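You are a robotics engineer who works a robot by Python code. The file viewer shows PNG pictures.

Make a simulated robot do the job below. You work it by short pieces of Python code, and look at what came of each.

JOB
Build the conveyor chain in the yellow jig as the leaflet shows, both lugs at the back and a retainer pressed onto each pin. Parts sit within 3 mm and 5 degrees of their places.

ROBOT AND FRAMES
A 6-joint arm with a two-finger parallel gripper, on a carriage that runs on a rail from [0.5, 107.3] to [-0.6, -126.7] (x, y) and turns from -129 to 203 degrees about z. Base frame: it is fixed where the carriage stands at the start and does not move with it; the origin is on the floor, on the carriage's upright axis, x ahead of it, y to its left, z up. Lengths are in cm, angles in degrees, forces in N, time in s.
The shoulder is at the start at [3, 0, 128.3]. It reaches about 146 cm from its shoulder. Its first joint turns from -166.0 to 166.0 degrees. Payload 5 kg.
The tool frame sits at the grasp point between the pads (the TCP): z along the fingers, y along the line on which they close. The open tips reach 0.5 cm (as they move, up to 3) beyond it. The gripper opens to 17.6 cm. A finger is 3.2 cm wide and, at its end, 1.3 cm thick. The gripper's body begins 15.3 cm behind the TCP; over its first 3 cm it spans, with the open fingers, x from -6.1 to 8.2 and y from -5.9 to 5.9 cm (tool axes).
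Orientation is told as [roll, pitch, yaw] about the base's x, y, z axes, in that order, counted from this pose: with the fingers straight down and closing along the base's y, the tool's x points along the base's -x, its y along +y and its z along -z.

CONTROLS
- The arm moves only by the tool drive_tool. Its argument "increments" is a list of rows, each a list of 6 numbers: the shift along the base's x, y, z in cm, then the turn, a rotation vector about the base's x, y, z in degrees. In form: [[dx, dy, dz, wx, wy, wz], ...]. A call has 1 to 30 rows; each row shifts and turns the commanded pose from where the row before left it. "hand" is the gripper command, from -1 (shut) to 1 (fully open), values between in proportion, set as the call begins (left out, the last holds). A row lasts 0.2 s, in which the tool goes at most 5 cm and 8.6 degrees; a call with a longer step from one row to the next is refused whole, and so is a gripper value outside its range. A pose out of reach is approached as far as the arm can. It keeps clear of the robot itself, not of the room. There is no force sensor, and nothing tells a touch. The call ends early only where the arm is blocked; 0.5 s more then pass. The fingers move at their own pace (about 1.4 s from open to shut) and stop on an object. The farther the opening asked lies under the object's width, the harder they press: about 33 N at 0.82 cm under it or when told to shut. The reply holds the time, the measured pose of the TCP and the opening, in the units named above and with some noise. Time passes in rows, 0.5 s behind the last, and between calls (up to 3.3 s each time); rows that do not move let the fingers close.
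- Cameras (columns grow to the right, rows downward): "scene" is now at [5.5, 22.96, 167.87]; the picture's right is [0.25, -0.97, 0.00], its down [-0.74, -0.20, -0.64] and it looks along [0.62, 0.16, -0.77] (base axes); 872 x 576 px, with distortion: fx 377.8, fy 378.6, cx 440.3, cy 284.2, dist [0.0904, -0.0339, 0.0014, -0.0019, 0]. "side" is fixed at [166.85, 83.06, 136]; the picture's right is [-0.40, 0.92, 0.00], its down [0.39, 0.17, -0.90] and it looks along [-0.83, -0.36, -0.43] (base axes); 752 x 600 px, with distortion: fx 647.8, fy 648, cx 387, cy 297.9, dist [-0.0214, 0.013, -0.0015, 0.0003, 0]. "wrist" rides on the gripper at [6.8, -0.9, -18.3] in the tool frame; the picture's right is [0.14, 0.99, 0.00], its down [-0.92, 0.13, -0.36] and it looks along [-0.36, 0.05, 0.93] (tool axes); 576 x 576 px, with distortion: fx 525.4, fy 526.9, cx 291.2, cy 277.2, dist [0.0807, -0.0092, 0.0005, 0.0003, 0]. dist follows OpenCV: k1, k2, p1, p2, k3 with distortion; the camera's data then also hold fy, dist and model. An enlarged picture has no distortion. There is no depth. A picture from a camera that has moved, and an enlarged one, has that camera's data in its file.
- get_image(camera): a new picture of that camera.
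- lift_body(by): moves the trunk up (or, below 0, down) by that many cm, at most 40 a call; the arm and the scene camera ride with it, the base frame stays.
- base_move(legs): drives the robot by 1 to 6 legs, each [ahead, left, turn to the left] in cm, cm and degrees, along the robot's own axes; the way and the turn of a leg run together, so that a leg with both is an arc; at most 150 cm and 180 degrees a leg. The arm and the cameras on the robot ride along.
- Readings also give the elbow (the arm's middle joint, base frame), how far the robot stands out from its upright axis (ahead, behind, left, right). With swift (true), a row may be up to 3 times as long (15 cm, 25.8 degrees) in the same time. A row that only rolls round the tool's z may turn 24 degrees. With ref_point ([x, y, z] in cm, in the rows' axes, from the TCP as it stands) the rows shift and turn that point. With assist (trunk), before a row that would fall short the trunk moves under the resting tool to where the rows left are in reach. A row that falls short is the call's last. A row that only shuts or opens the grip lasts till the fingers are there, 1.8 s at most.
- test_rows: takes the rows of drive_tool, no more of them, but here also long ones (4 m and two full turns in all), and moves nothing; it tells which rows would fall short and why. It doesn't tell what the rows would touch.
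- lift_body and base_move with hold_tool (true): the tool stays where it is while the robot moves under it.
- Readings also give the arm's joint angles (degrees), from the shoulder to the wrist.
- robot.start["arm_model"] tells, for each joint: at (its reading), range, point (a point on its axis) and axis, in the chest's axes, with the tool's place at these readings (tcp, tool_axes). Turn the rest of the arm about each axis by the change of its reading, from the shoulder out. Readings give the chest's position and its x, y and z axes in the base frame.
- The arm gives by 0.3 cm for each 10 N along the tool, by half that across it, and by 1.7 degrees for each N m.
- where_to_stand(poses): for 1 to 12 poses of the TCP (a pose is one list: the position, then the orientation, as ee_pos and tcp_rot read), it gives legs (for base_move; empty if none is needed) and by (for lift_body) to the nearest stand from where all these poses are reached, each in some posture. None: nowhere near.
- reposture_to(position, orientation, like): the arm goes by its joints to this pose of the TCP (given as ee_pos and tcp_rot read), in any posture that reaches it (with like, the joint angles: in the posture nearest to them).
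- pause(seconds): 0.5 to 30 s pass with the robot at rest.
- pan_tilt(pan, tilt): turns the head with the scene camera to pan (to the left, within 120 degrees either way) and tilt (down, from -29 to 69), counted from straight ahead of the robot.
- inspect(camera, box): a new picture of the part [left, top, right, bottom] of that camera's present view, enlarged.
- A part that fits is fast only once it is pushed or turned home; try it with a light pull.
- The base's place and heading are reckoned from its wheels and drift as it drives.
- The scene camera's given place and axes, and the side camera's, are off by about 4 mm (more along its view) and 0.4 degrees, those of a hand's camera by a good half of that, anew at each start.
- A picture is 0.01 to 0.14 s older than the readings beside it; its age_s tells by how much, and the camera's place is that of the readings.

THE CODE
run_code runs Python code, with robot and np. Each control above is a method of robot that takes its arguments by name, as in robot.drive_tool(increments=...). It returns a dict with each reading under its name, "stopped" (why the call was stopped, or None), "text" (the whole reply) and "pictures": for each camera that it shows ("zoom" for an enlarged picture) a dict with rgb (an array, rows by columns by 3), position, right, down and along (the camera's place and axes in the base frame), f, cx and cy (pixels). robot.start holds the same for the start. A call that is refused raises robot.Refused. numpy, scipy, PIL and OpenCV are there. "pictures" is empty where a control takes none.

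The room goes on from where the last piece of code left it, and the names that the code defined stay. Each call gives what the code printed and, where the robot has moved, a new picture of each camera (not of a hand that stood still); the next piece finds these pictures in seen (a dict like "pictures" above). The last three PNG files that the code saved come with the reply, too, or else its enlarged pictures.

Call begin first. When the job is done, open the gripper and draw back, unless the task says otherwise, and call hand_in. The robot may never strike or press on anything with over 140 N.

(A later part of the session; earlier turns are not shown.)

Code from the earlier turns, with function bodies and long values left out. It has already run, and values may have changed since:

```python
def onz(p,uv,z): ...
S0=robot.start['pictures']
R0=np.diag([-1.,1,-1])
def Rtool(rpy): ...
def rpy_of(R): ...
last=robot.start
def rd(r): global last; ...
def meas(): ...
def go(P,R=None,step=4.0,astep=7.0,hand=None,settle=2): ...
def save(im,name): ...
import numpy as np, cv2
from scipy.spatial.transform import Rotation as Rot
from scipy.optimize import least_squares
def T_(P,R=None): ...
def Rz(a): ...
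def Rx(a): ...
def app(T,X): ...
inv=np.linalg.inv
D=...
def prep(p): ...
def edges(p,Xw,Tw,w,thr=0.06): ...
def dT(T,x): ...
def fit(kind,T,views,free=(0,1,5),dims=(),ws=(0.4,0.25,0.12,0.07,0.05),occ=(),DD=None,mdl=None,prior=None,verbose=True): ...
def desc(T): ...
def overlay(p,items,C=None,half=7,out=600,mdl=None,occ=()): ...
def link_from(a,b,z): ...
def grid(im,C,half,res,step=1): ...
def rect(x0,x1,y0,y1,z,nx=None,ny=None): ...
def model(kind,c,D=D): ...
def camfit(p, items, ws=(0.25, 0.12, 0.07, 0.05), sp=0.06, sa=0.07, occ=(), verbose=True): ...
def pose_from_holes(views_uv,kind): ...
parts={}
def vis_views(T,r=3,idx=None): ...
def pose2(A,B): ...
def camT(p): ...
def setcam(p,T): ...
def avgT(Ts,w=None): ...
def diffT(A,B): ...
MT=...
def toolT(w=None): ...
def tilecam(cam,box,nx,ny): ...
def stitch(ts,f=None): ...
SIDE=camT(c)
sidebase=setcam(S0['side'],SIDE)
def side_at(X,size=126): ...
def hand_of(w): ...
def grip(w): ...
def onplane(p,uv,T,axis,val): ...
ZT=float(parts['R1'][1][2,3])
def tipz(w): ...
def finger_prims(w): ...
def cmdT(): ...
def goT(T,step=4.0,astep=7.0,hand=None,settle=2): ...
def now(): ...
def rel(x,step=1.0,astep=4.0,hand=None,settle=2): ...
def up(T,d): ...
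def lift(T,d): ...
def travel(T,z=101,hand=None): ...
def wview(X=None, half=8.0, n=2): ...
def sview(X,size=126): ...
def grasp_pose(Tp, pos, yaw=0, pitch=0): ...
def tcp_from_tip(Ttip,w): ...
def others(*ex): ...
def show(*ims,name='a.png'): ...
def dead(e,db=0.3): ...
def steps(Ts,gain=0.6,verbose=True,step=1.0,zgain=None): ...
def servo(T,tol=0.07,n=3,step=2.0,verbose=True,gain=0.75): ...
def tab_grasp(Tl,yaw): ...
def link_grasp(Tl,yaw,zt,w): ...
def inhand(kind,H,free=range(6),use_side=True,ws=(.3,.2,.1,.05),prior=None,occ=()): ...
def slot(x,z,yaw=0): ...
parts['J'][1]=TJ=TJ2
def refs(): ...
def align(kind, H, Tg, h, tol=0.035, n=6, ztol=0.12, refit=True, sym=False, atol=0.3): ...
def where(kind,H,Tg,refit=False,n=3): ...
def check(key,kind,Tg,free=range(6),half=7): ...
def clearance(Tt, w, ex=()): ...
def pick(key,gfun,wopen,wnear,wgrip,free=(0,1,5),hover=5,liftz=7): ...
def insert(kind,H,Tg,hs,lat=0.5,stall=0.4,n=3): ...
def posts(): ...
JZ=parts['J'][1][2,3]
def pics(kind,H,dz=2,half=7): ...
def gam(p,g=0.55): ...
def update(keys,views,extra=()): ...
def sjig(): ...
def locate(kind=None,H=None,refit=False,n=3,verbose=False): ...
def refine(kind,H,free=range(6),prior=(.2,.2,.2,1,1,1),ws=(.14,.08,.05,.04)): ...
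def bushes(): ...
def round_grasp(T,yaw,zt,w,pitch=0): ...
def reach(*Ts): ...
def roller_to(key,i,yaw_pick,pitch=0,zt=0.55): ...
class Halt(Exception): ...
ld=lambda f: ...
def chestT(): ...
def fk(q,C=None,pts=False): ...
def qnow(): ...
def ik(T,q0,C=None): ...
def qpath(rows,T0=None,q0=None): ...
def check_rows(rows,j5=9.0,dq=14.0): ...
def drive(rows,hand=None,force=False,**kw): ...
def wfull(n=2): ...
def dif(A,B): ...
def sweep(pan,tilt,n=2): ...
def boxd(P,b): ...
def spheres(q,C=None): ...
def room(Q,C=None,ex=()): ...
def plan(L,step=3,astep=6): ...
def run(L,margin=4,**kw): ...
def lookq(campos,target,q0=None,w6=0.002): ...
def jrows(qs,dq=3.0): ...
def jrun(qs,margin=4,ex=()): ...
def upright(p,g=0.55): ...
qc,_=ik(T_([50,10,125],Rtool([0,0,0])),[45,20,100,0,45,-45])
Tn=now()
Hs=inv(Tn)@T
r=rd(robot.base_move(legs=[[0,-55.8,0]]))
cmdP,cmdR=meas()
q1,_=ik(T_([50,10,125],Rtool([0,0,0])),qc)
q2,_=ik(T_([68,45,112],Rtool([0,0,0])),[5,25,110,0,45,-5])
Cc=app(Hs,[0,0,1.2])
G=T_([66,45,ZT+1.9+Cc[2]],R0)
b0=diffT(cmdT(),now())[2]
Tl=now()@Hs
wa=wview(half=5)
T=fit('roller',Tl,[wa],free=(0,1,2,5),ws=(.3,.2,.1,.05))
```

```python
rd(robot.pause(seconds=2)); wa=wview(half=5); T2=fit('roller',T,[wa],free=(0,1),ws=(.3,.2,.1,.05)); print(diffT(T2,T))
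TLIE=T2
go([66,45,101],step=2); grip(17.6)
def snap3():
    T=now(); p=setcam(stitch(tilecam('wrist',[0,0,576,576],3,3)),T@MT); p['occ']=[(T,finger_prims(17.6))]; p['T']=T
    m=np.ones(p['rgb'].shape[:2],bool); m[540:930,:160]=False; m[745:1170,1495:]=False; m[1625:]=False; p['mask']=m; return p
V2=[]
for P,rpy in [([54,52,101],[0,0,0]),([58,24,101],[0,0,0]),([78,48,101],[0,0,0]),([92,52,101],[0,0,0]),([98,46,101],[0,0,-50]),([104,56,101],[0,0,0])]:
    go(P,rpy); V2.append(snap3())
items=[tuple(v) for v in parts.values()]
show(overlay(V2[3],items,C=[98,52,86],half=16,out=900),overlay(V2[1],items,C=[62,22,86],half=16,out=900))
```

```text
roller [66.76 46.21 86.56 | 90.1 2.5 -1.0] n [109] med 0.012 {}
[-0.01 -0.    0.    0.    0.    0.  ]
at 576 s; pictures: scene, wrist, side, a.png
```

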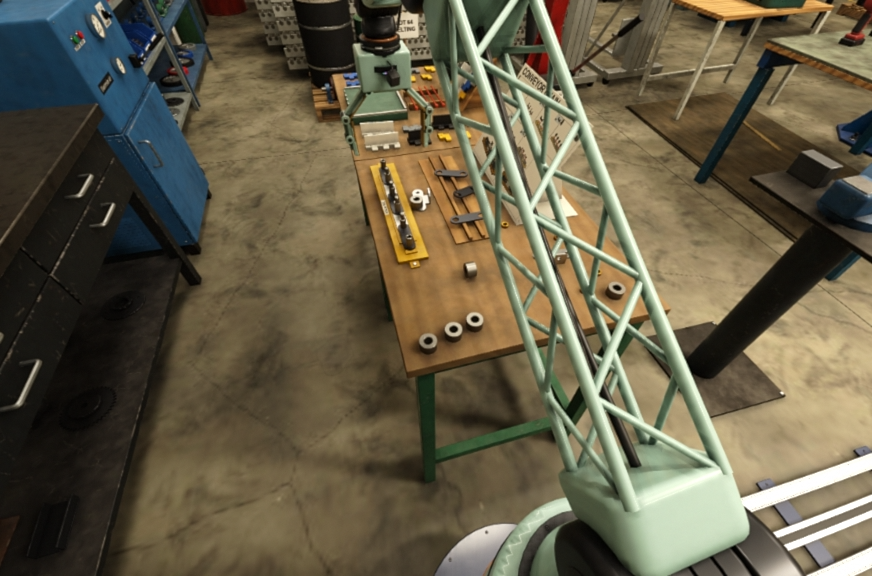

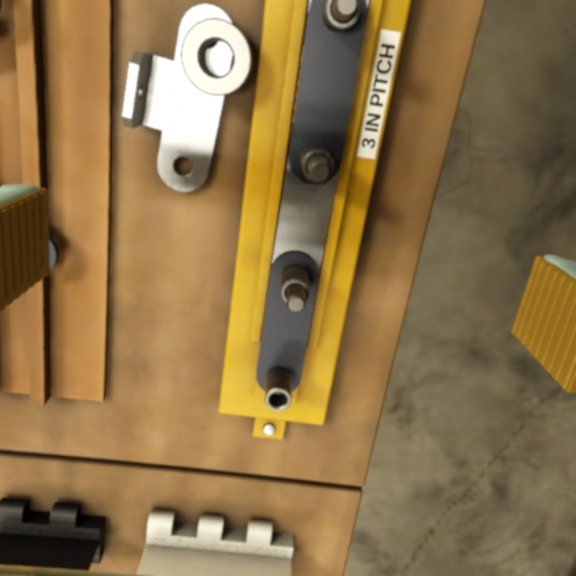

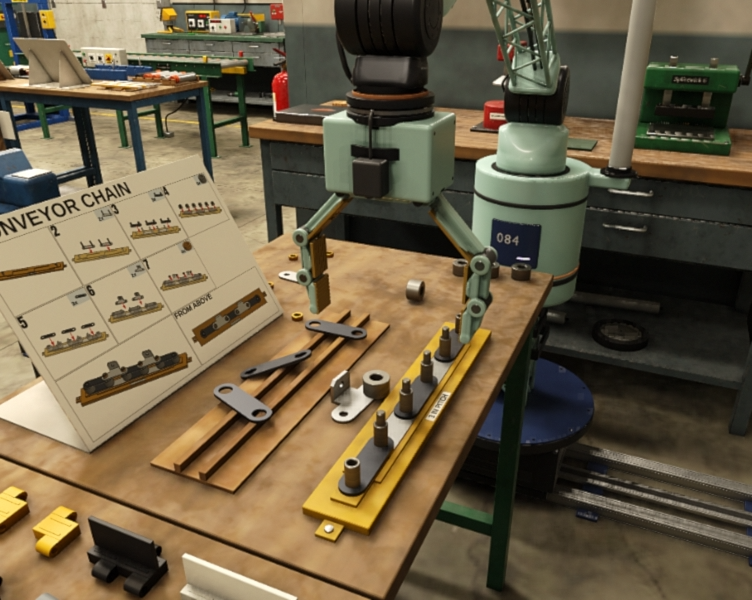

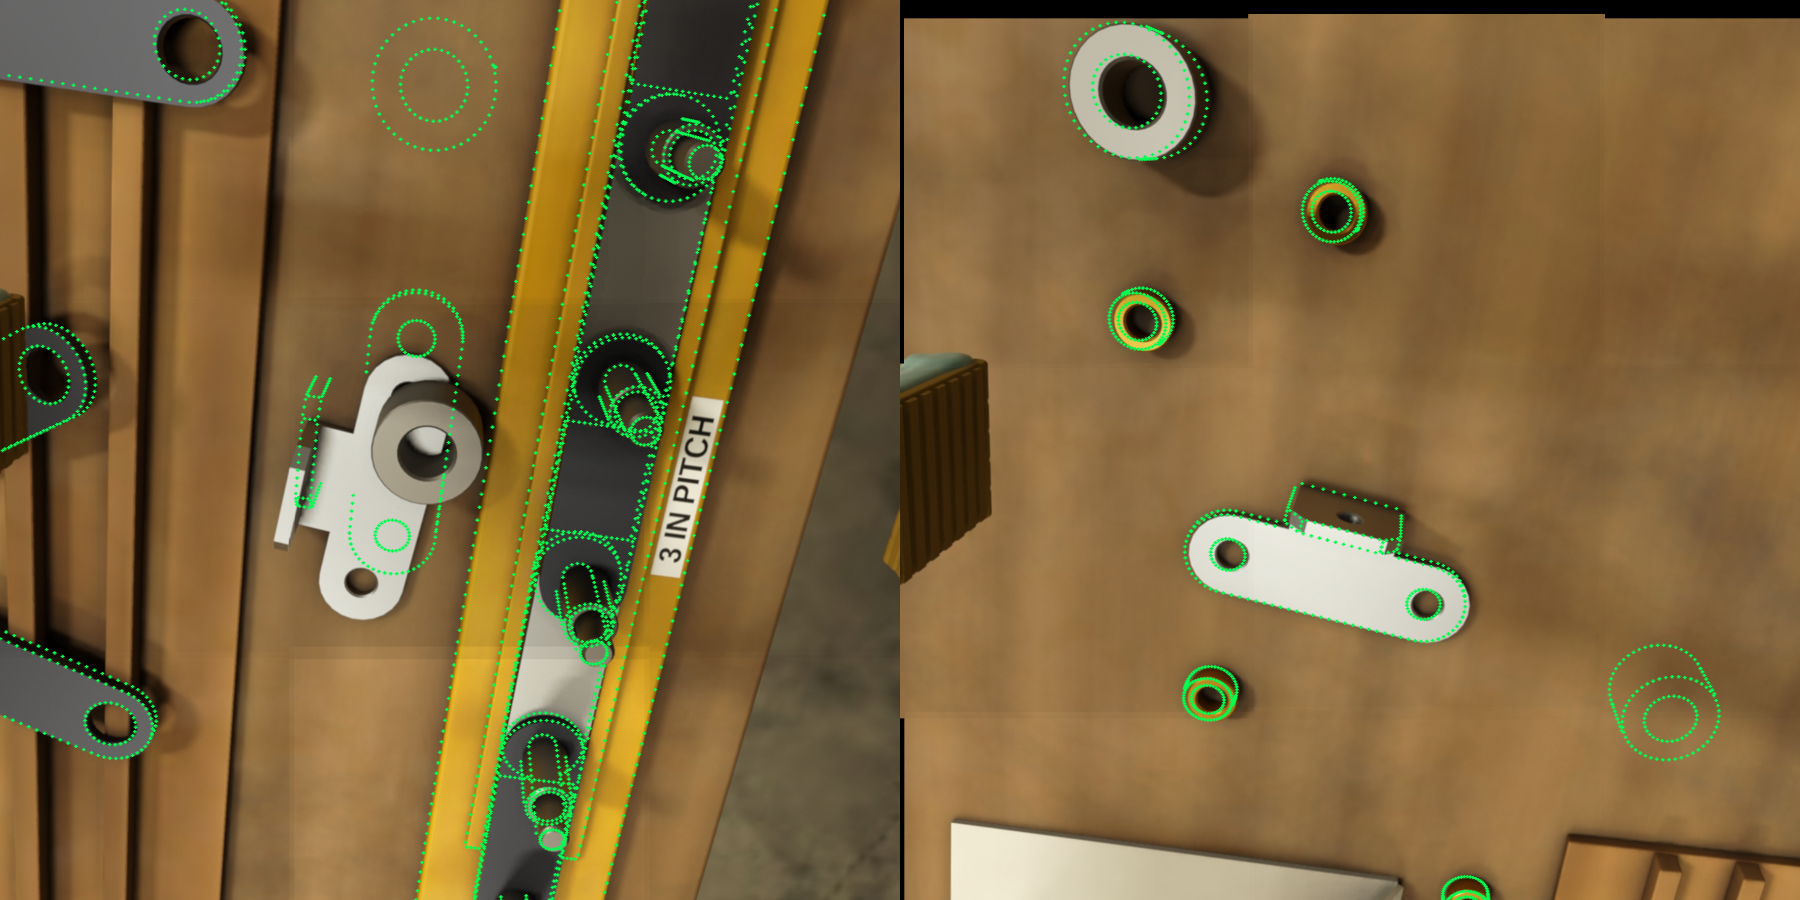

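```python
moved=['R3','R4','R5','L1']
def reregister(views,keys):
    global SIDE,sidebase,TJ,JZ,ZT
    A=[];B=[]
    for p in views:
        its=[tuple(parts[k]) for k in keys if np.dot(parts[k][1][:3,3]-p['position'],p['along'])>10]
        c=camfit(p,its,ws=(.3,.15,.08,.05),sp=0.3,sa=0.1)
        X=np.array([app(camT(c),[x,y,32]) for x in(-8,8) for y in(-8,8)]); A.append(X); B.append(app(camT(p)@inv(camT(c)),X))
    A=np.vstack(A);B=np.vstack(B); m=A.mean(0)
    mk=lambda x:T_(m+x[:3],Rot.from_rotvec(x[3:],degrees=True).as_matrix())@T_(-m)
    x=least_squares(lambda x:np.r_[(app(mk(x),A)-B).ravel(),x[3:5]*2],np.zeros(6)).x; W=mk(x); print('shift',x,'rms',(app(W,A)-B).std(0))
    for k in parts: parts[k][1]=W@parts[k][1]
    SIDE=W@SIDE; sidebase=setcam(S0['side'],SIDE); TJ=parts['J'][1]; JZ=TJ[2,3]; ZT=ZT+x[2]
reregister(V2,[k for k in parts if k not in moved])
def camfix(p): return camfit(p,[tuple(parts[k]) for k in parts if k not in moved and np.dot(parts[k][1][:3,3]-p['position'],p['along'])>10],ws=(.15,.08,.05))
V3=[camfix(p) for p in V2]
sj=setcam(stitch(tilecam('side',[300,240,550,520],2,3)),SIDE); sj['occ']=[(now(),finger_prims(17.6))]
update(['P1','P2','B1','B2','B3'],V3[2:]+[sj])
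save(V2[0]['rgb'][::2,::2],'a.png'); save(V2[3]['rgb'][::2,::2],'b.png')
```

```text
cam [-0.19 -0.05  0.05  0.04  0.23  0.08] n 481 med 0.013
cam [ 0.01  0.03 -0.01  0.13 -0.26 -0.11] n 847 med 0.009
cam [-0.03  0.03  0.09  0.   -0.02  0.02] n 1307 med 0.012
cam [ 0.01  0.03 -0.02  0.1  -0.09 -0.  ] n 1506 med 0.013
cam [ 0.08  0.07 -0.08  0.06 -0.11 -0.02] n 920 med 0.011
cam [-0.04 -0.05 -0.01 -0.01  0.02  0.05] n 925 med 0.014
shift [ 0.01  0.05  0.01  0.01  0.03 -0.06] rms [0.04 0.04 0.05]
cam [ 0.03 -0.01  0.02  0.05 -0.01  0.05] n 451 med 0.015
cam [-0.05 -0.03 -0.05  0.03 -0.04  0.04] n 803 med 0.005
cam [ 0.02  0.07  0.08  0.03 -0.02  0.08] n 1305 med 0.012
cam [ 0.04  0.04 -0.02  0.09 -0.07  0.07] n 1502 med 0.013
cam [ 0.05  0.04 -0.07  0.04 -0.03  0.04] n 900 med 0.012
cam [-0.01 -0.01 -0.    0.01  0.    0.1 ] n 926 med 0.014
   P1 [7.64 -0.04 0.12 | -0.0 0.1 0.3] moved [0.03 0.02 0.29]
   P2 [-7.63 0.02 0.13 | -0.0 -0.0 -0.1] moved [-0.02 -0.01 -0.04]
   B1 [-15.28 0.03 0.63 | 0.0 -0.0 0.2] moved [ 0.    0.   -0.08]
   B2 [0.01 0.05 0.62 | 0.0 0.0 0.3] moved [0.01 0.06 0.74]
   B3 [15.26 -0.05 0.61 | -0.1 0.1 0.2] moved [ 0.01  0.01 -0.15]
at 576 s; pictures: a.png, b.png
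```

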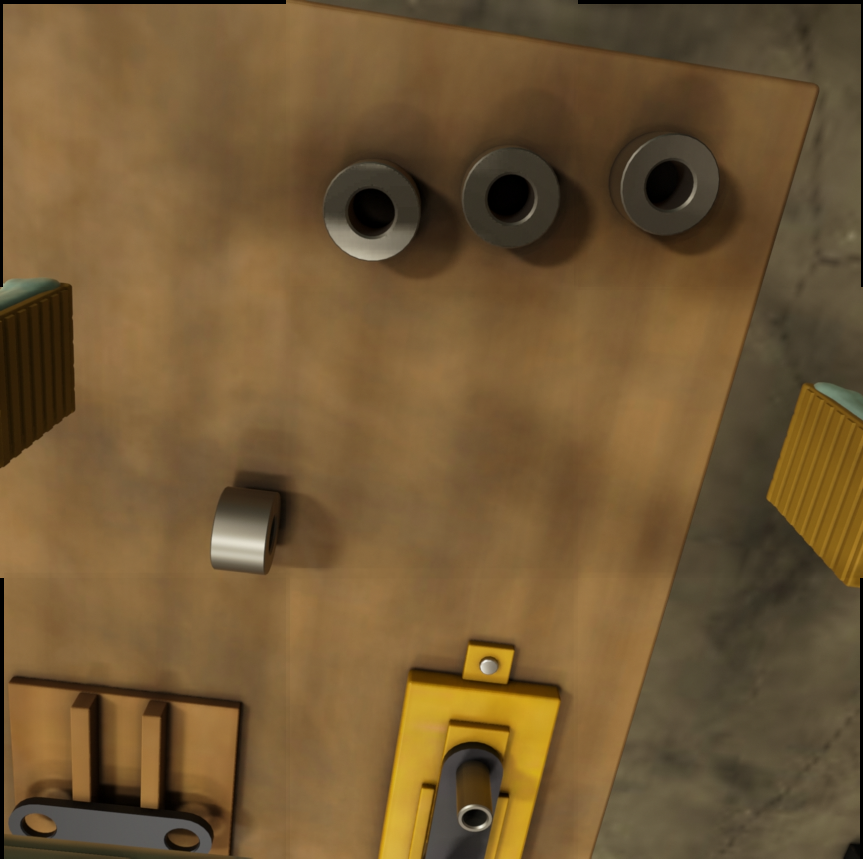

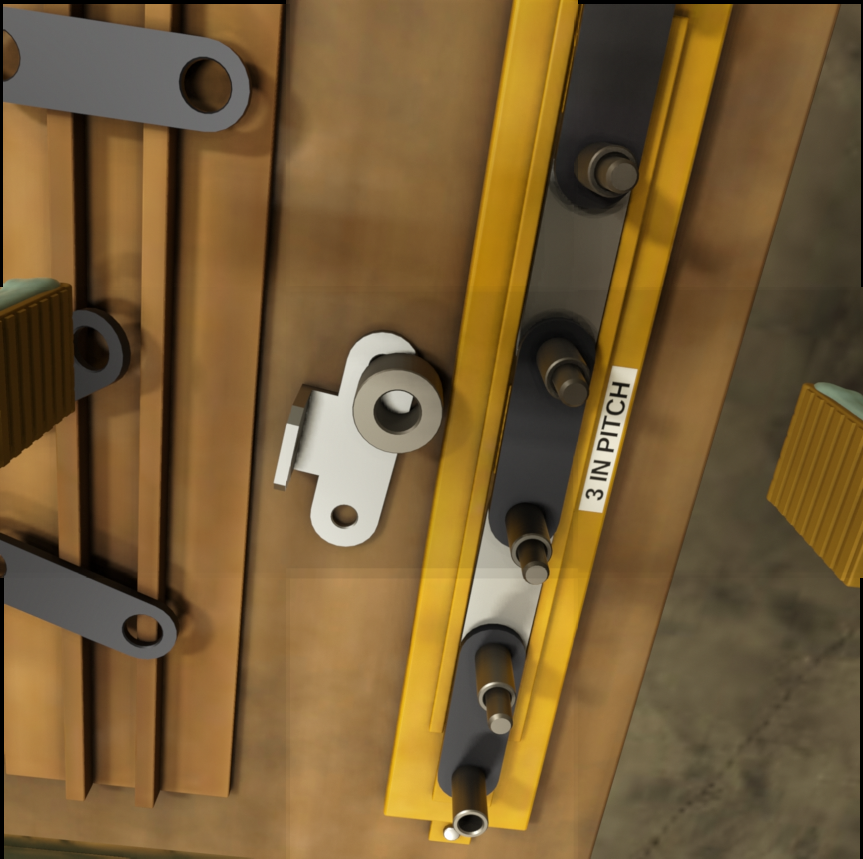

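```python
for k in('R1','R2'): parts[k][1]=fit('roller',parts[k][1],[V2[0]],free=(0,1),ws=(.25,.12,.05))
p=onz(V2[0],(743,420),ZT+2.4); parts['R3'][1]=fit('roller',T_([p[0],p[1],ZT]),[V2[0]],free=(0,1),ws=(.25,.12,.05))
p=onz(V3[3],(795,822),ZT+2.9); parts['R5'][1]=fit('roller',T_([p[0],p[1],ZT+0.5]),[V3[3],V3[4],V3[5],sj],free=range(5),ws=(.25,.12,.05))
h1=onz(V3[3],(688,1032),ZT+0.5); d=onz(V3[3],(790,910),ZT+.5)-onz(V3[3],(752,1040),ZT+.5); d/=np.linalg.norm(d)
T=link_from(h1,h1+d*7.62,ZT); oc=[(parts['R5'][1],model('roller',np.zeros(3),D)[1])]
parts['L1'][1]=fit('lug',T,[V3[3],V3[4],V3[5]],free=(0,1,5),ws=(.5,.3,.12,.05),occ=oc)
T=fit('roller',TLIE,[V2[0],V3[2],sj],free=range(6),ws=(.3,.2,.1,.05),prior=[.5,.5,.5,3,3,3]); parts['R4'][1]=T; Cc=app(T,[0,0,1.2]); print(Cc,T[:3,2])
its=[tuple(parts[k]) for k in('R5','L1')]
show(overlay(V3[4],its,half=7,out=600),overlay(sj,its,half=7,out=600),overlay(sj,[('roller',T)],half=4,out=600))
# regrip: close along x, tool leaning 45 deg about x, then roll through 90 deg about the roller's centre
for sg in(1,-1):
  for yaw in(90,-90):
    out=[]
    for a in(45,22,0,-22,-45):
        G=T_(Cc,Rx(sg*a)@Rz(yaw)@R0)@T_([0,0,-2.5]); q,e=ik(G,[5,35,110,0,30,-yaw]); out.append(q)
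    print(sg,yaw,np.array(out)[[0,2,4]].round(0).tolist(),room(out)[:3])
```

```text
roller [49.01 60.38 84.94 | 0.0 0.0 -0.1] n [115] med 0.009 {}
roller [50.38 54.43 84.94 | 0.0 0.0 -0.1] n [95] med 0.013 {}
roller [51.65 49.13 84.91 | 0.0 0.0 0.0] n [96] med 0.007 {}
roller [97.53 51.18 85.40 | 0.1 -0.1 0.0] n [117, 95, 97, 121] med 0.008 {}
lug [100.25 49.83 84.91 | 0.0 0.0 172.7] n [187, 188, 190] med 0.010 {}
roller [66.69 46.26 86.76 | 91.4 2.5 1.3] n [62, 0, 77] med 0.015 {}
[66.72 45.06 86.73] [ 0.02 -1.   -0.02]
1 90 [[26.0, 47.0, 113.0, 49.0, 56.0, -158.0], [5.0, 35.0, 122.0, 0.0, 23.0, -96.0], [-17.0, 45.0, 119.0, -60.0, 51.0, -19.0]] [('chain', -4.1), ('table', 2.5), ('leaflet', 3.3)]
1 -90 [[26.0, 47.0, 113.0, 49.0, 56.0, 22.0], [5.0, 35.0, 122.0, -0.0, 23.0, 84.0], [-17.0, 45.0, 119.0, -60.0, 51.0, 161.0]] [('chain', -4.1), ('table', 2.5), ('leaflet', 3.3)]
-1 90 [[-17.0, 45.0, 119.0, -60.0, 51.0, -19.0], [5.0, 35.0, 122.0, 0.0, 23.0, -96.0], [26.0, 47.0, 113.0, 49.0, 56.0, -158.0]] [('chain', -4.1), ('table', 2.5), ('leaflet', 3.3)]
-1 -90 [[-17.0, 45.0, 119.0, -60.0, 51.0, 161.0], [5.0, 35.0, 122.0, -0.0, 23.0, 84.0], [26.0, 47.0, 113.0, 49.0, 56.0, 22.0]] [('chain', -4.1), ('table', 2.5), ('leaflet', 3.3)]
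at 576 s; pictures: a.png
```

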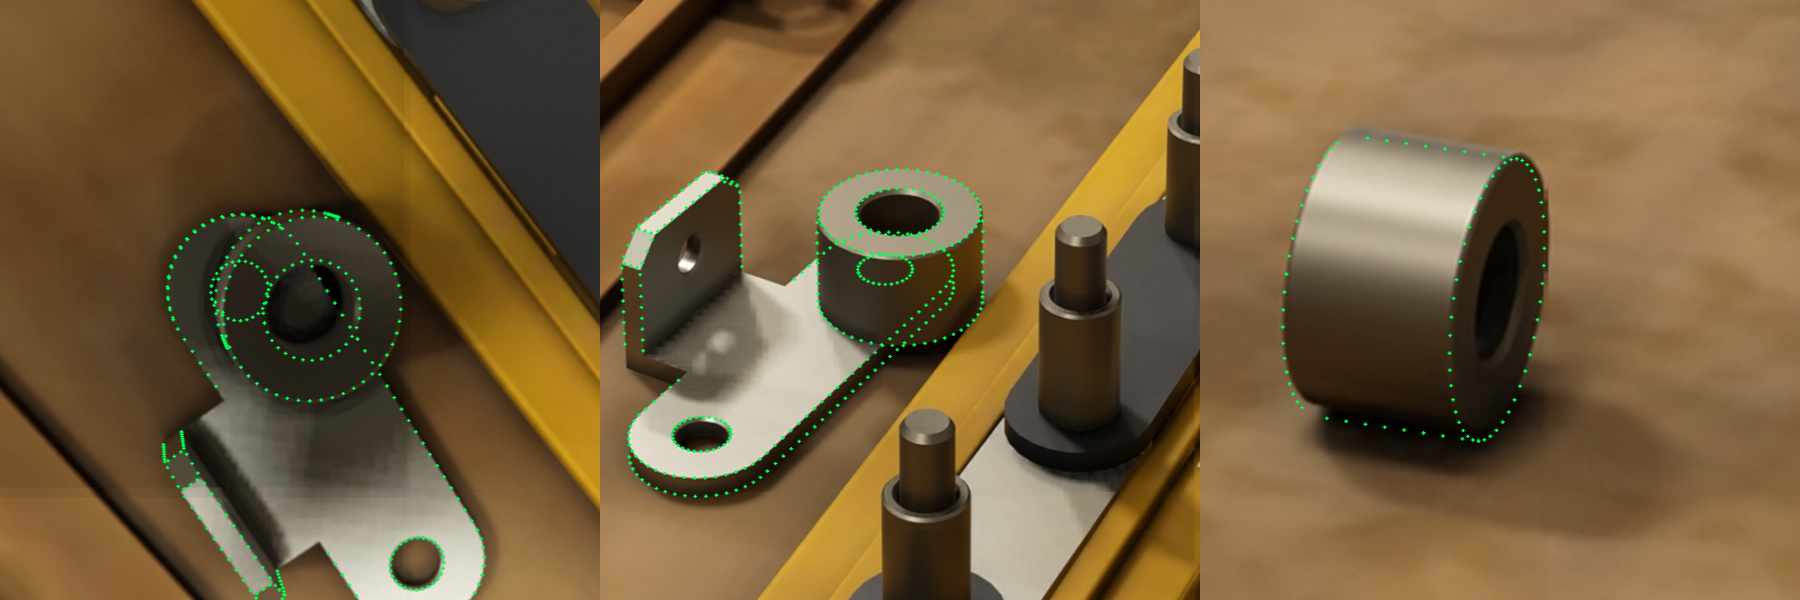

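```python
Cc[2]=ZT+1.9
G=T_(Cc+[0,-0.3,-0.45],Rx(45)@Rz(-90)@R0)@T_([0,0,-tipz(3.8)])
go([70,45,103],[0,0,-90],hand=hand_of(5.6))
run([(up(G,6)[:3,3],G[:3,:3])],step=2,astep=4,margin=2); servo(up(G,6),n=1)
w=wview(Cc,half=5); s=sview(Cc)
T=fit('roller',T_(Cc+[0,1.2,0],Rz(0.5)@Rx(90)),[w,s],free=(0,1,5),ws=(.3,.2,.1,.05)); Cc=app(T,[0,0,1.2]); print(Cc)
show(overlay(w,[('roller',T)],C=Cc,half=5),overlay(s,[('roller',T)],C=Cc,half=7))
```

```text
[] end q [ 29.19  44.49 110.    44.94  60.84  25.36] minJ5 39.3 [('leaflet', 3.4), ('chain', 3.4), ('table', 4.8), ('legA', 22.7)]
servo 1 err [ 0.03  0.15  0.06  0.07 -0.02  0.18] bias [-0.13 -0.13  0.15 -0.08  0.02 -0.23]
roller [66.68 46.32 86.81 | 90.0 0.0 -0.1] n [118, 85] med 0.018 {}
[66.68 45.12 86.81]
at 582 s; pictures: scene, wrist, side, a.png
```

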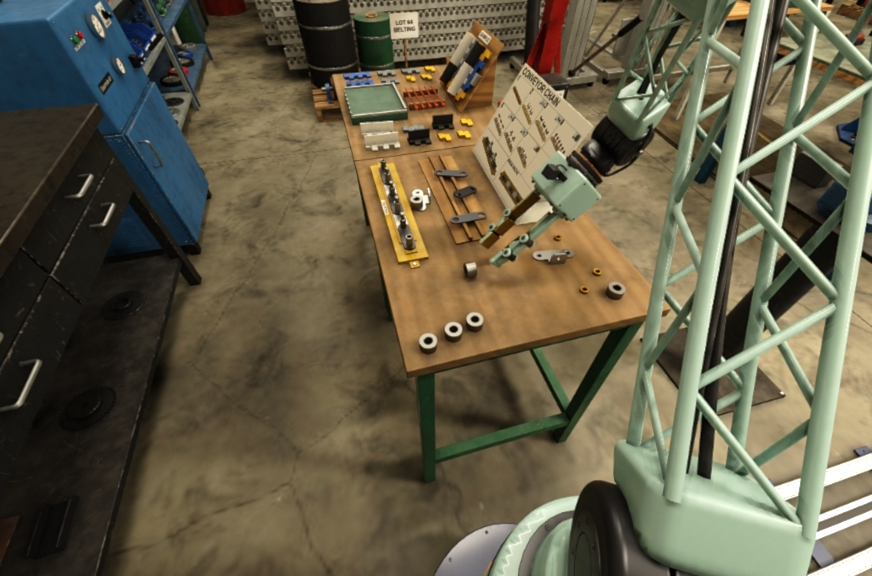

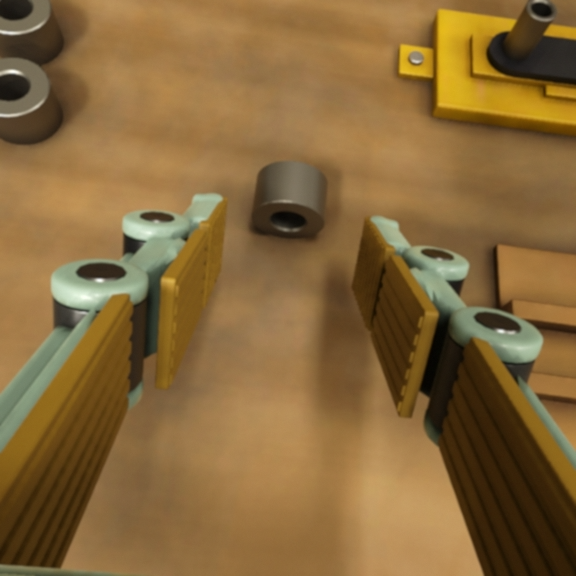

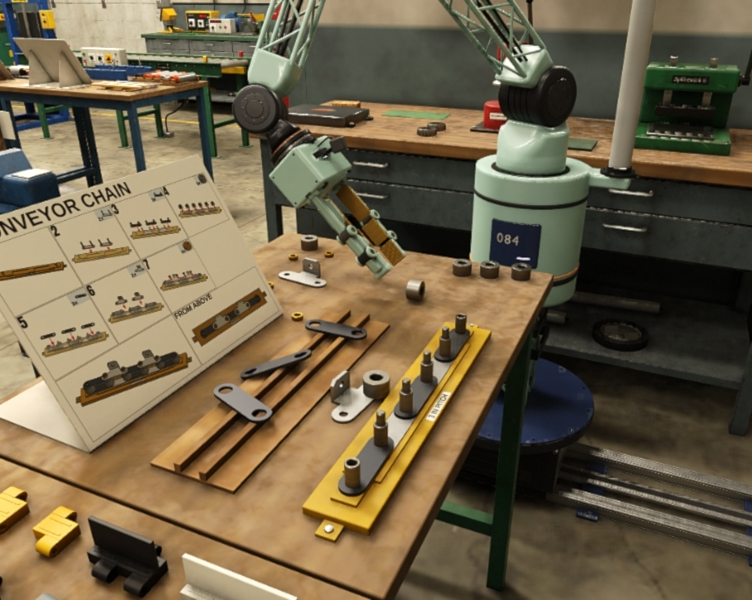

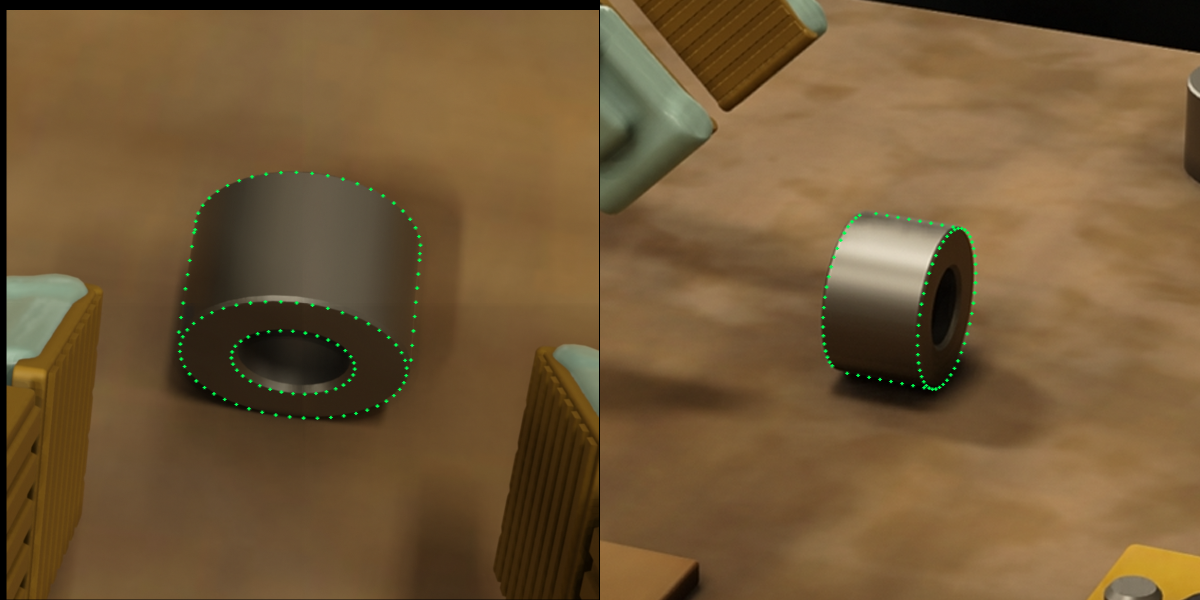

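```python
G=T_(Cc+[0,-0.3,-0.45],Rx(45)@Rz(-90)@R0)@T_([0,0,-tipz(3.8)])
steps([up(G,d) for d in(3,1.2,0.4,0)],step=0.8); servo(G,n=1)
grip(4.1); grip(2.8); r=rd(robot.pause(seconds=0.5)); print('width',r['grip_width'])
H=inv(now())@T
rel([0,0,1],step=0.4,settle=0); rel([0,0,6],step=1.2)
H,ims=inhand('roller',H,ws=(.2,.1,.05),prior=(.3,.3,.3,2,2,2))
Tg=T_([65,42,ZT],Rz(0)); Gt=Tg@inv(H); print(rpy_of(Gt[:3,:3]))
run([(lift(Gt,6)[:3,3],Gt[:3,:3])],step=1.5,astep=3.5,margin=2); servo(lift(Gt,6),n=1)
H,ims2=inhand('roller',H,ws=(.2,.1,.05),prior=(.3,.3,.3,2,2,2)); print(desc(now()@H))
show(ims[1],*ims2)
```

```text
step 90.59 err [-0.13 -0.16 -0.03  0.09 -0.03  0.19] bias [ 0.    0.03  0.18 -0.1   0.03 -0.24]
  step 89.32 err [ 0.01 -0.09  0.04  0.07  0.    0.19] bias [-0.06  0.06  0.13 -0.08 -0.   -0.24]
  step 88.75 err [-0.15  0.14 -0.02  0.09  0.03  0.2 ] bias [ 0.1  -0.12  0.17 -0.09 -0.03 -0.25]
  step 88.47 err [ 0.05 -0.07  0.05  0.06  0.04  0.22] bias [-0.01  0.    0.11 -0.07 -0.04 -0.27]
servo 1 err [ 0.04 -0.06  0.05  0.06 -0.    0.17] bias [-0.04  0.05  0.08 -0.06  0.   -0.27]
width 3.78
roller [66.67 46.22 93.74 | 90.1 -0.1 0.5] n [112, 66] med 0.008 {}
in hand [1.44 -0.08 3.70 | -135.1 0.0 89.8] -> [1.36 0.02 3.63 | -134.9 -0.4 89.3] 3.78
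[  1.06 -45.05 -90.98]
[] end q [-15.19  39.06 122.6  -60.88  51.96 158.5 ] minJ5 27.6 [('chain', 3.6), ('leaflet', 4.4), ('table', 6.4), ('legA', 20.3)]
servo 1 err [-0.08  0.02 -0.05 -0.02 -0.07 -0.12] bias [ 0.05 -0.16  0.04 -0.2   0.07  0.12]
roller [64.91 42.14 90.93 | 0.0 -0.0 -5.6] n [110, 26] med 0.015 {}
in hand [1.36 0.02 3.63 | -134.9 -0.4 89.3] -> [1.40 0.01 3.50 | -135.1 -4.3 93.1] 3.78
[64.91 42.14 90.93 | 0.0 -0.0 -5.6]
at 598 s; pictures: scene, wrist, side, a.png
```

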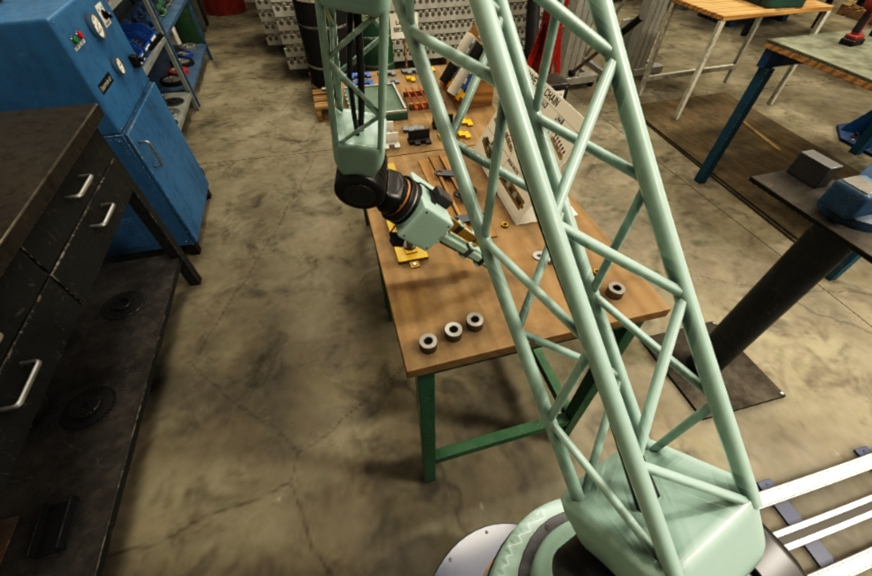

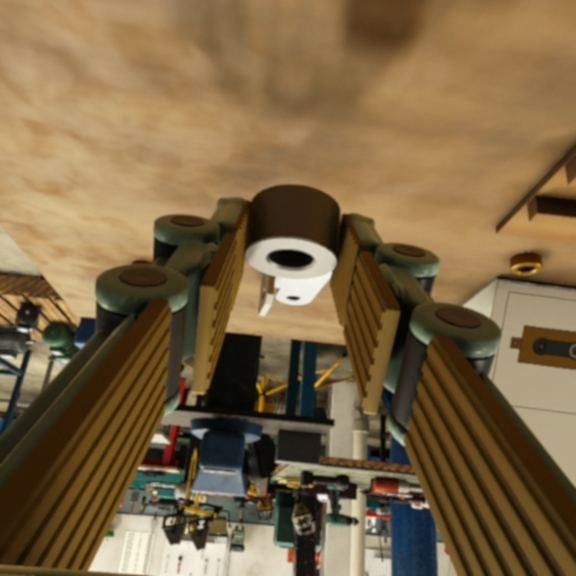

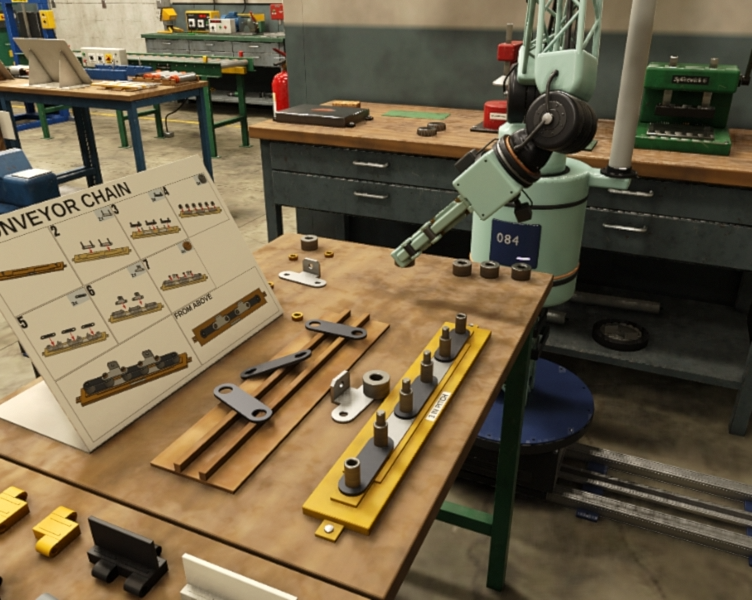

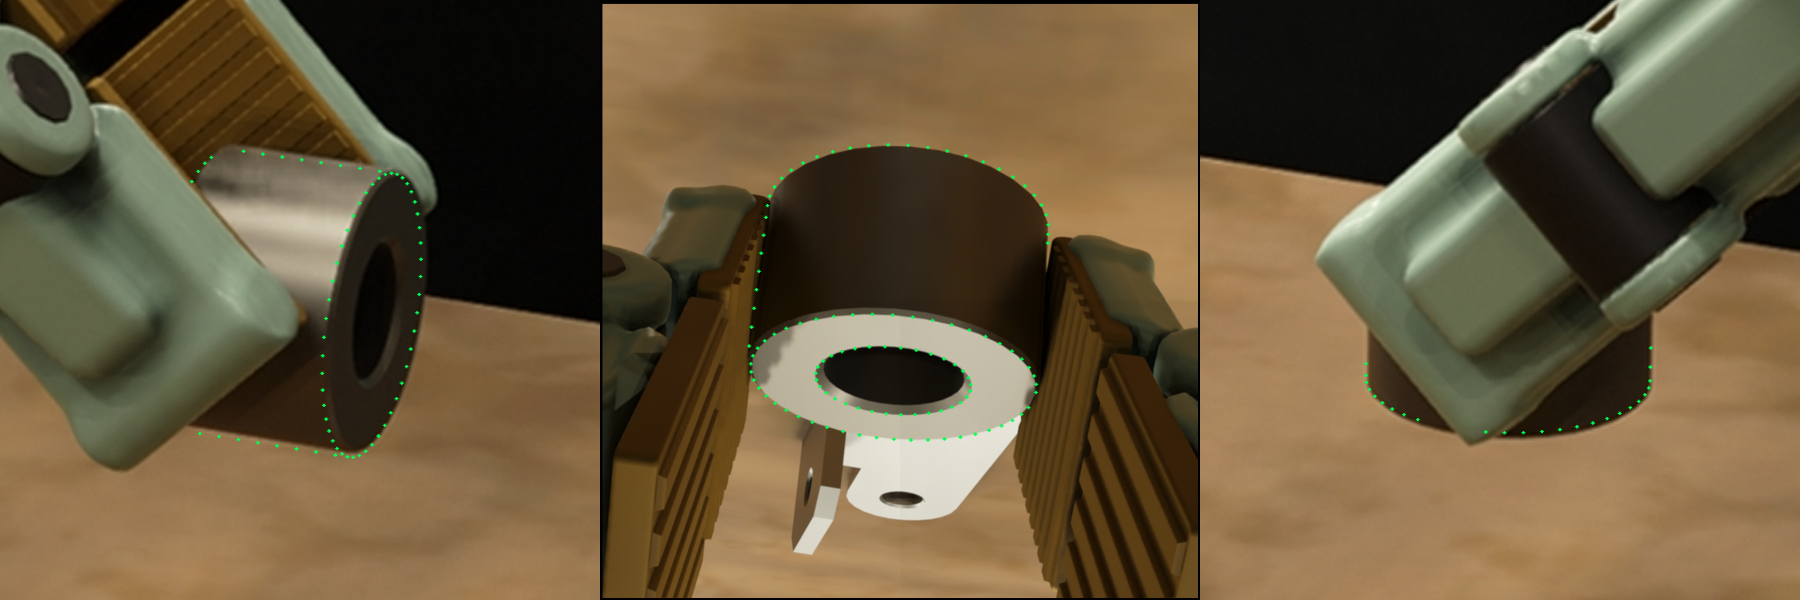

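```python
import inspect as _i
print(now())
```

```text
[[ 0.01  1.    0.01 64.86]
 [ 0.71 -0.01 -0.71 43.63]
 [-0.71  0.01 -0.71 94.39]
 [ 0.    0.    0.    1.  ]]
at 598 s; pictures: none, as the robot has not moved
```

```python
print(D)
for k,(kd,T) in parts.items(): print(k,kd,desc(T))
```

```text
{'t': 0.48, 'rp': 1.6, 'pin_r': 0.54, 'pin_top': 0.43, 'pin_h': 5.6, 'bu_r': 0.873, 'bu_top': 0.82, 'bu_in': 0.655, 'bu_h': 3.42, 'ro_r': 1.897, 'ro_top': 1.845, 'ro_in': 1.005, 'ro_h': 2.4, 'pl_hole': np.float64(0.9621167829562751), 'lg_hole': np.float64(0.6396296900557611), 're_r': 0.995, 're_top': 0.945, 're_in': 0.64, 're_h': 0.88, 'lg_w': np.float64(2.005855677320112), 'lg_y0': np.float64(2.816004072536732), 'lg_y1': np.float64(3.3197506209768304), 'lg_h': np.float64(3.3977069341640247), 'lg_c': np.float64(0.5939808696676526), 'j_c': np.float64(2.0987141350094194), 'j_e0': np.float64(13.120310363129224), 'j_e1': np.float64(21.475796738438223), 'j_pw': np.float64(1.584161490647118), 'j_ph': np.float64(0.5453357692330455), 'j_r0': np.float64(1.6914393578521676), 'j_r1': np.float64(2.3742790356646926), 'j_rl': np.float64(16.97276477864745), 'j_rh': np.float64(0.4564175558765951), 'j_bw': np.float64(3.9908472671270934), 'j_bl': np.float64(23.42135753206778), 'j_bh': 1.2, 'j_gh': np.float64(2.717335473171595), 'j_gr': np.float64(0.533658544267797), 'j_gt': np.float64(0.4444845006685017)}
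R1 roller [49.01 60.38 84.94 | 0.0 0.0 -0.1]
R2 roller [50.38 54.43 84.94 | 0.0 0.0 -0.1]
R3 roller [51.65 49.13 84.91 | 0.0 0.0 0.0]
R4 roller [66.69 46.26 86.76 | 91.4 2.5 1.3]
R5 roller [97.53 51.18 85.40 | 0.1 -0.1 0.0]
R6 roller [51.40 14.34 84.93 | 0.0 0.0 -0.1]
T1 ret [54.07 20.58 84.93 | 0.0 0.0 -0.1]
T2 ret [58.49 14.47 84.92 | 0.0 0.0 -0.1]
T3 ret [72.94 17.63 84.91 | 0.0 0.0 -0.1]
T4 ret [81.97 29.29 84.91 | 0.0 0.0 -0.1]
B1 bush [82.99 57.49 86.61 | 0.0 0.0 -0.1]
B2 bush [98.28 57.43 86.59 | 0.0 0.0 -0.0]
B3 bush [113.53 57.24 86.58 | -0.0 0.1 -0.2]
P1 pin [105.91 57.29 86.09 | -0.0 0.1 -0.0]
P2 pin [90.64 57.44 86.11 | -0.0 0.0 -0.5]
L2 lug [67.37 21.73 84.92 | 0.0 -0.0 81.8]
L1 lug [100.25 49.83 84.91 | 0.0 0.0 172.7]
I1 plate [85.93 38.81 86.66 | 0.3 -0.1 89.9]
I2 plate [98.63 35.67 86.41 | -10.2 -15.0 124.7]
I3 plate [109.11 37.00 86.71 | -0.3 -0.1 69.5]
J jig [98.27 57.37 85.98 | 0.0 0.0 -0.3]
at 598 s; pictures: none, as the robot has not moved
```

```python
print(last['grip_width'], desc(now()@H), desc(Tg), ZT)
H,ims=inhand('roller',H,free=range(5),prior=(.3,.3,.3,2,2,1))
print(desc(now()@H))
show(*ims, robot.get_image(camera='wrist')['pictures']['wrist']['rgb'])
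```

```text
3.78 [64.91 42.14 90.93 | 0.0 -0.0 -5.6] [65.00 42.00 84.91 | 0.0 0.0 0.0] 84.91438148201408
roller [64.91 42.13 90.92 | 0.2 0.0 -5.6] n [111, 25] med 0.006 {}
in hand [1.40 0.01 3.50 | -135.1 -4.3 93.1] -> [1.39 0.01 3.52 | -134.9 -4.3 93.1] 3.78
[64.91 42.13 90.92 | 0.2 0.0 -5.6]
at 598 s; pictures: a.png
```

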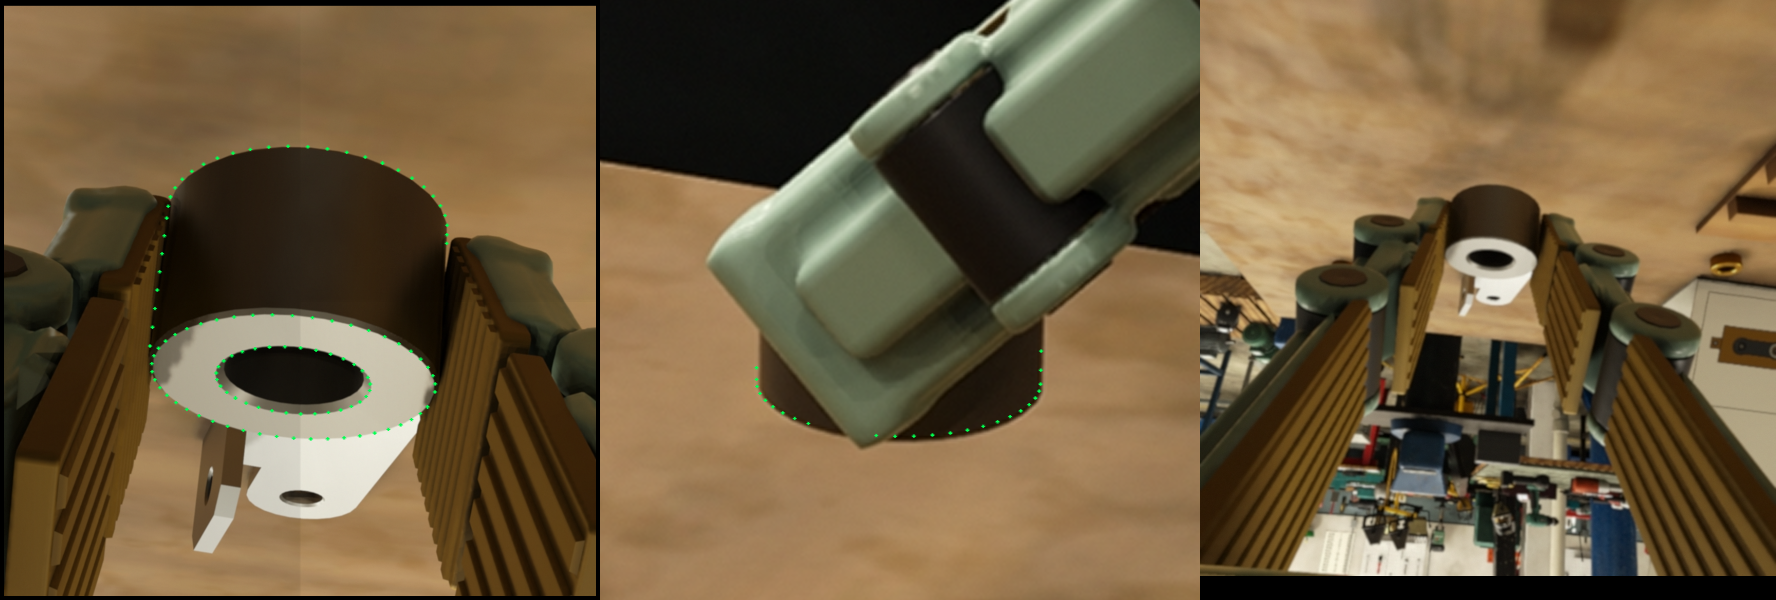

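```python
rel([0,0,-4.5],step=1.0)
print(desc(now()@H))
z=(now()@H)[2,3]
rel([0,0,ZT+0.5-z],step=0.4)
print(desc(now()@H), diffT(cmdT(),now()))
z=(now()@H)[2,3]
rel([0,0,ZT+0.08-z],step=0.2)
print(desc(now()@H), diffT(cmdT(),now()))
H,ims=inhand('roller',H,free=range(5),prior=(.3,.3,.3,2,2,1))
show(*ims)
```

```text
[64.95 42.11 86.44 | 0.2 0.0 -5.6]
[65.02 42.23 85.53 | 0.1 0.0 -5.5] [-0.06 -0.27 -0.09 -0.09  0.07  0.07]
[64.87 42.09 84.95 | 0.1 0.1 -5.6] [ 0.08 -0.13 -0.05 -0.12 -0.01  0.1 ]
roller [64.88 42.05 84.93 | 0.2 0.1 -5.6] n [110, 25] med 0.004 {}
in hand [1.39 0.01 3.52 | -134.9 -4.3 93.1] -> [1.38 0.02 3.56 | -134.8 -4.3 93.1] 3.78
at 602 s; pictures: scene, wrist, side, a.png
```

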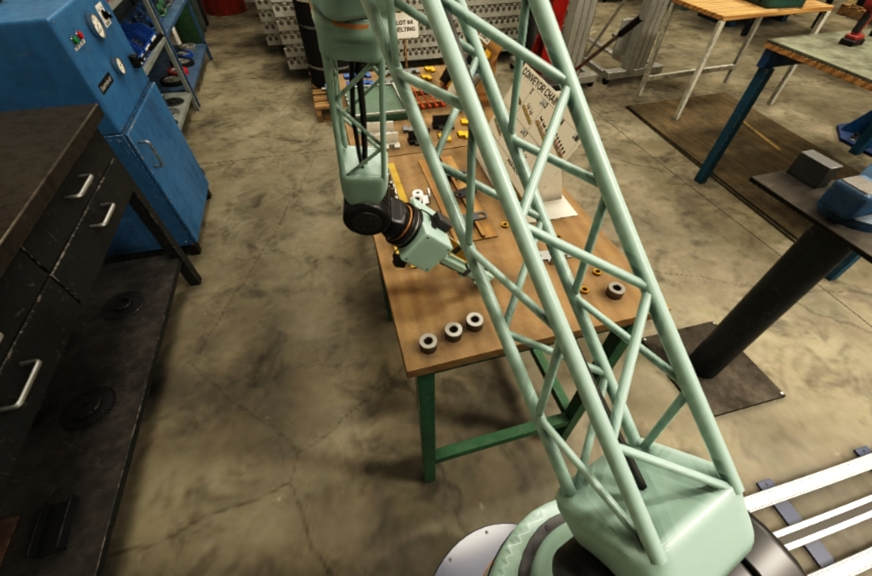

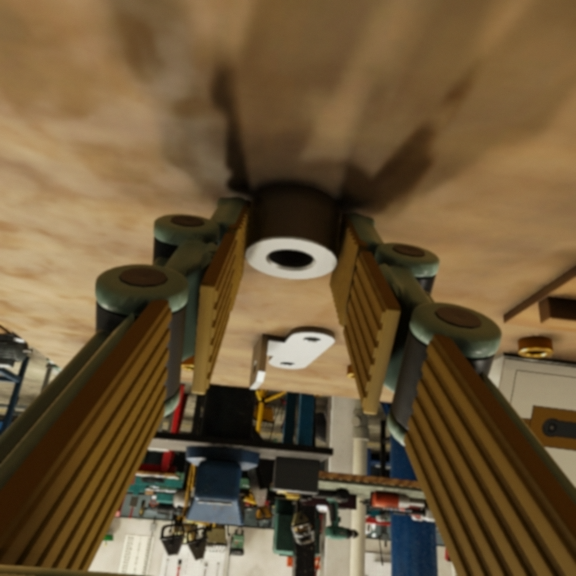

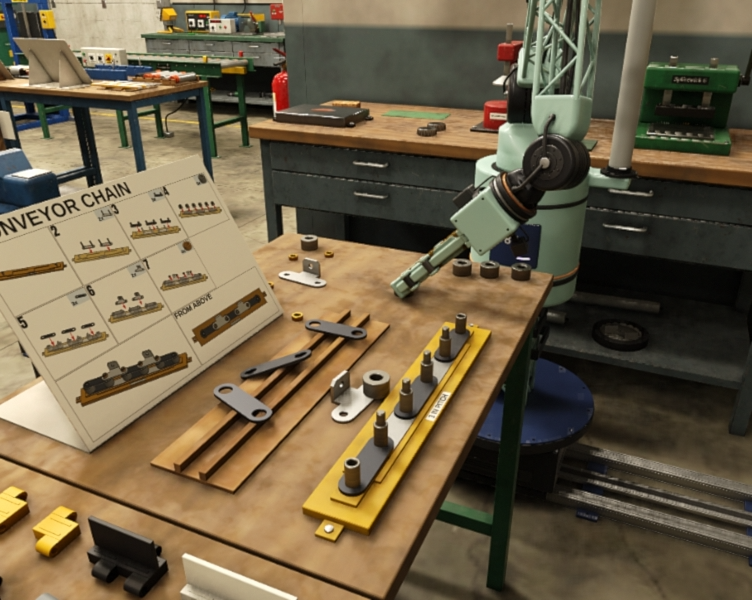

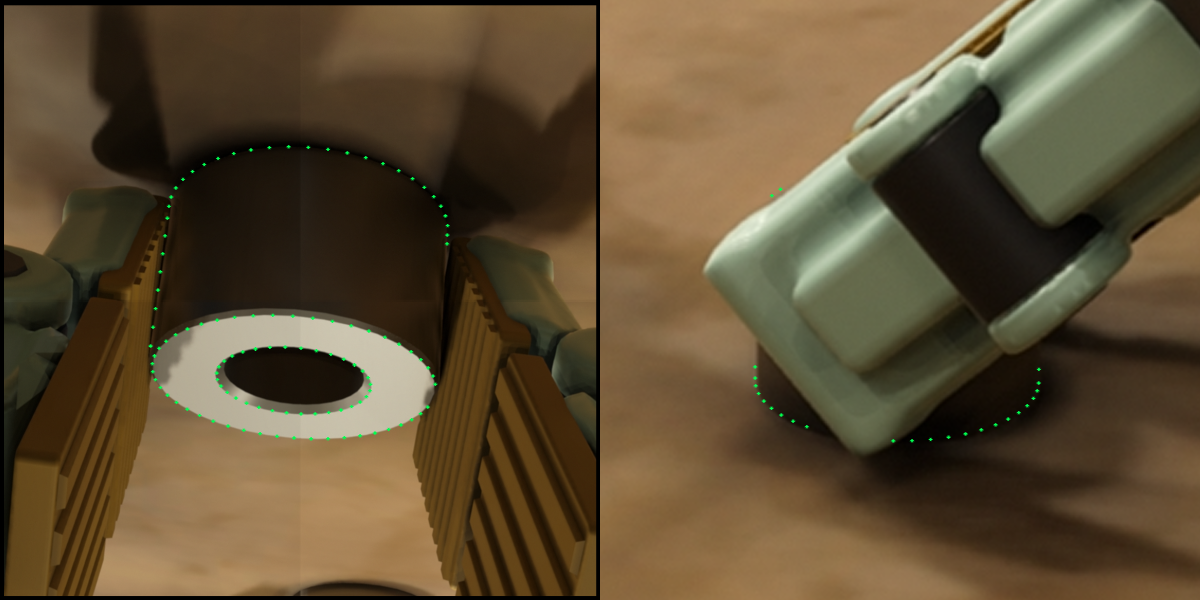

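```python
Tr=now()@H
grip(4.4); grip(5.6)
rel([0,2,4],step=1.0,settle=0); rel([0,0,6],step=2)
parts['R4']=['roller',T_([Tr[0,3],Tr[1,3],ZT])]
print(desc(now()), rpy_of(cmdR), qnow())
G=round_grasp(parts['R4'][1],-90,0.55,3.8)
print(rpy_of(G[:3,:3]), reach(up(G,12)))
```

```text
[64.91 45.78 98.40 | 179.0 45.1 88.9] [  1.06 -45.27 -90.99] [-17.   35.7 121.4 -56.4  55.  153.9]
[  0.   0. -90.] every row is in reach
at 607 s; pictures: scene, wrist, side
```

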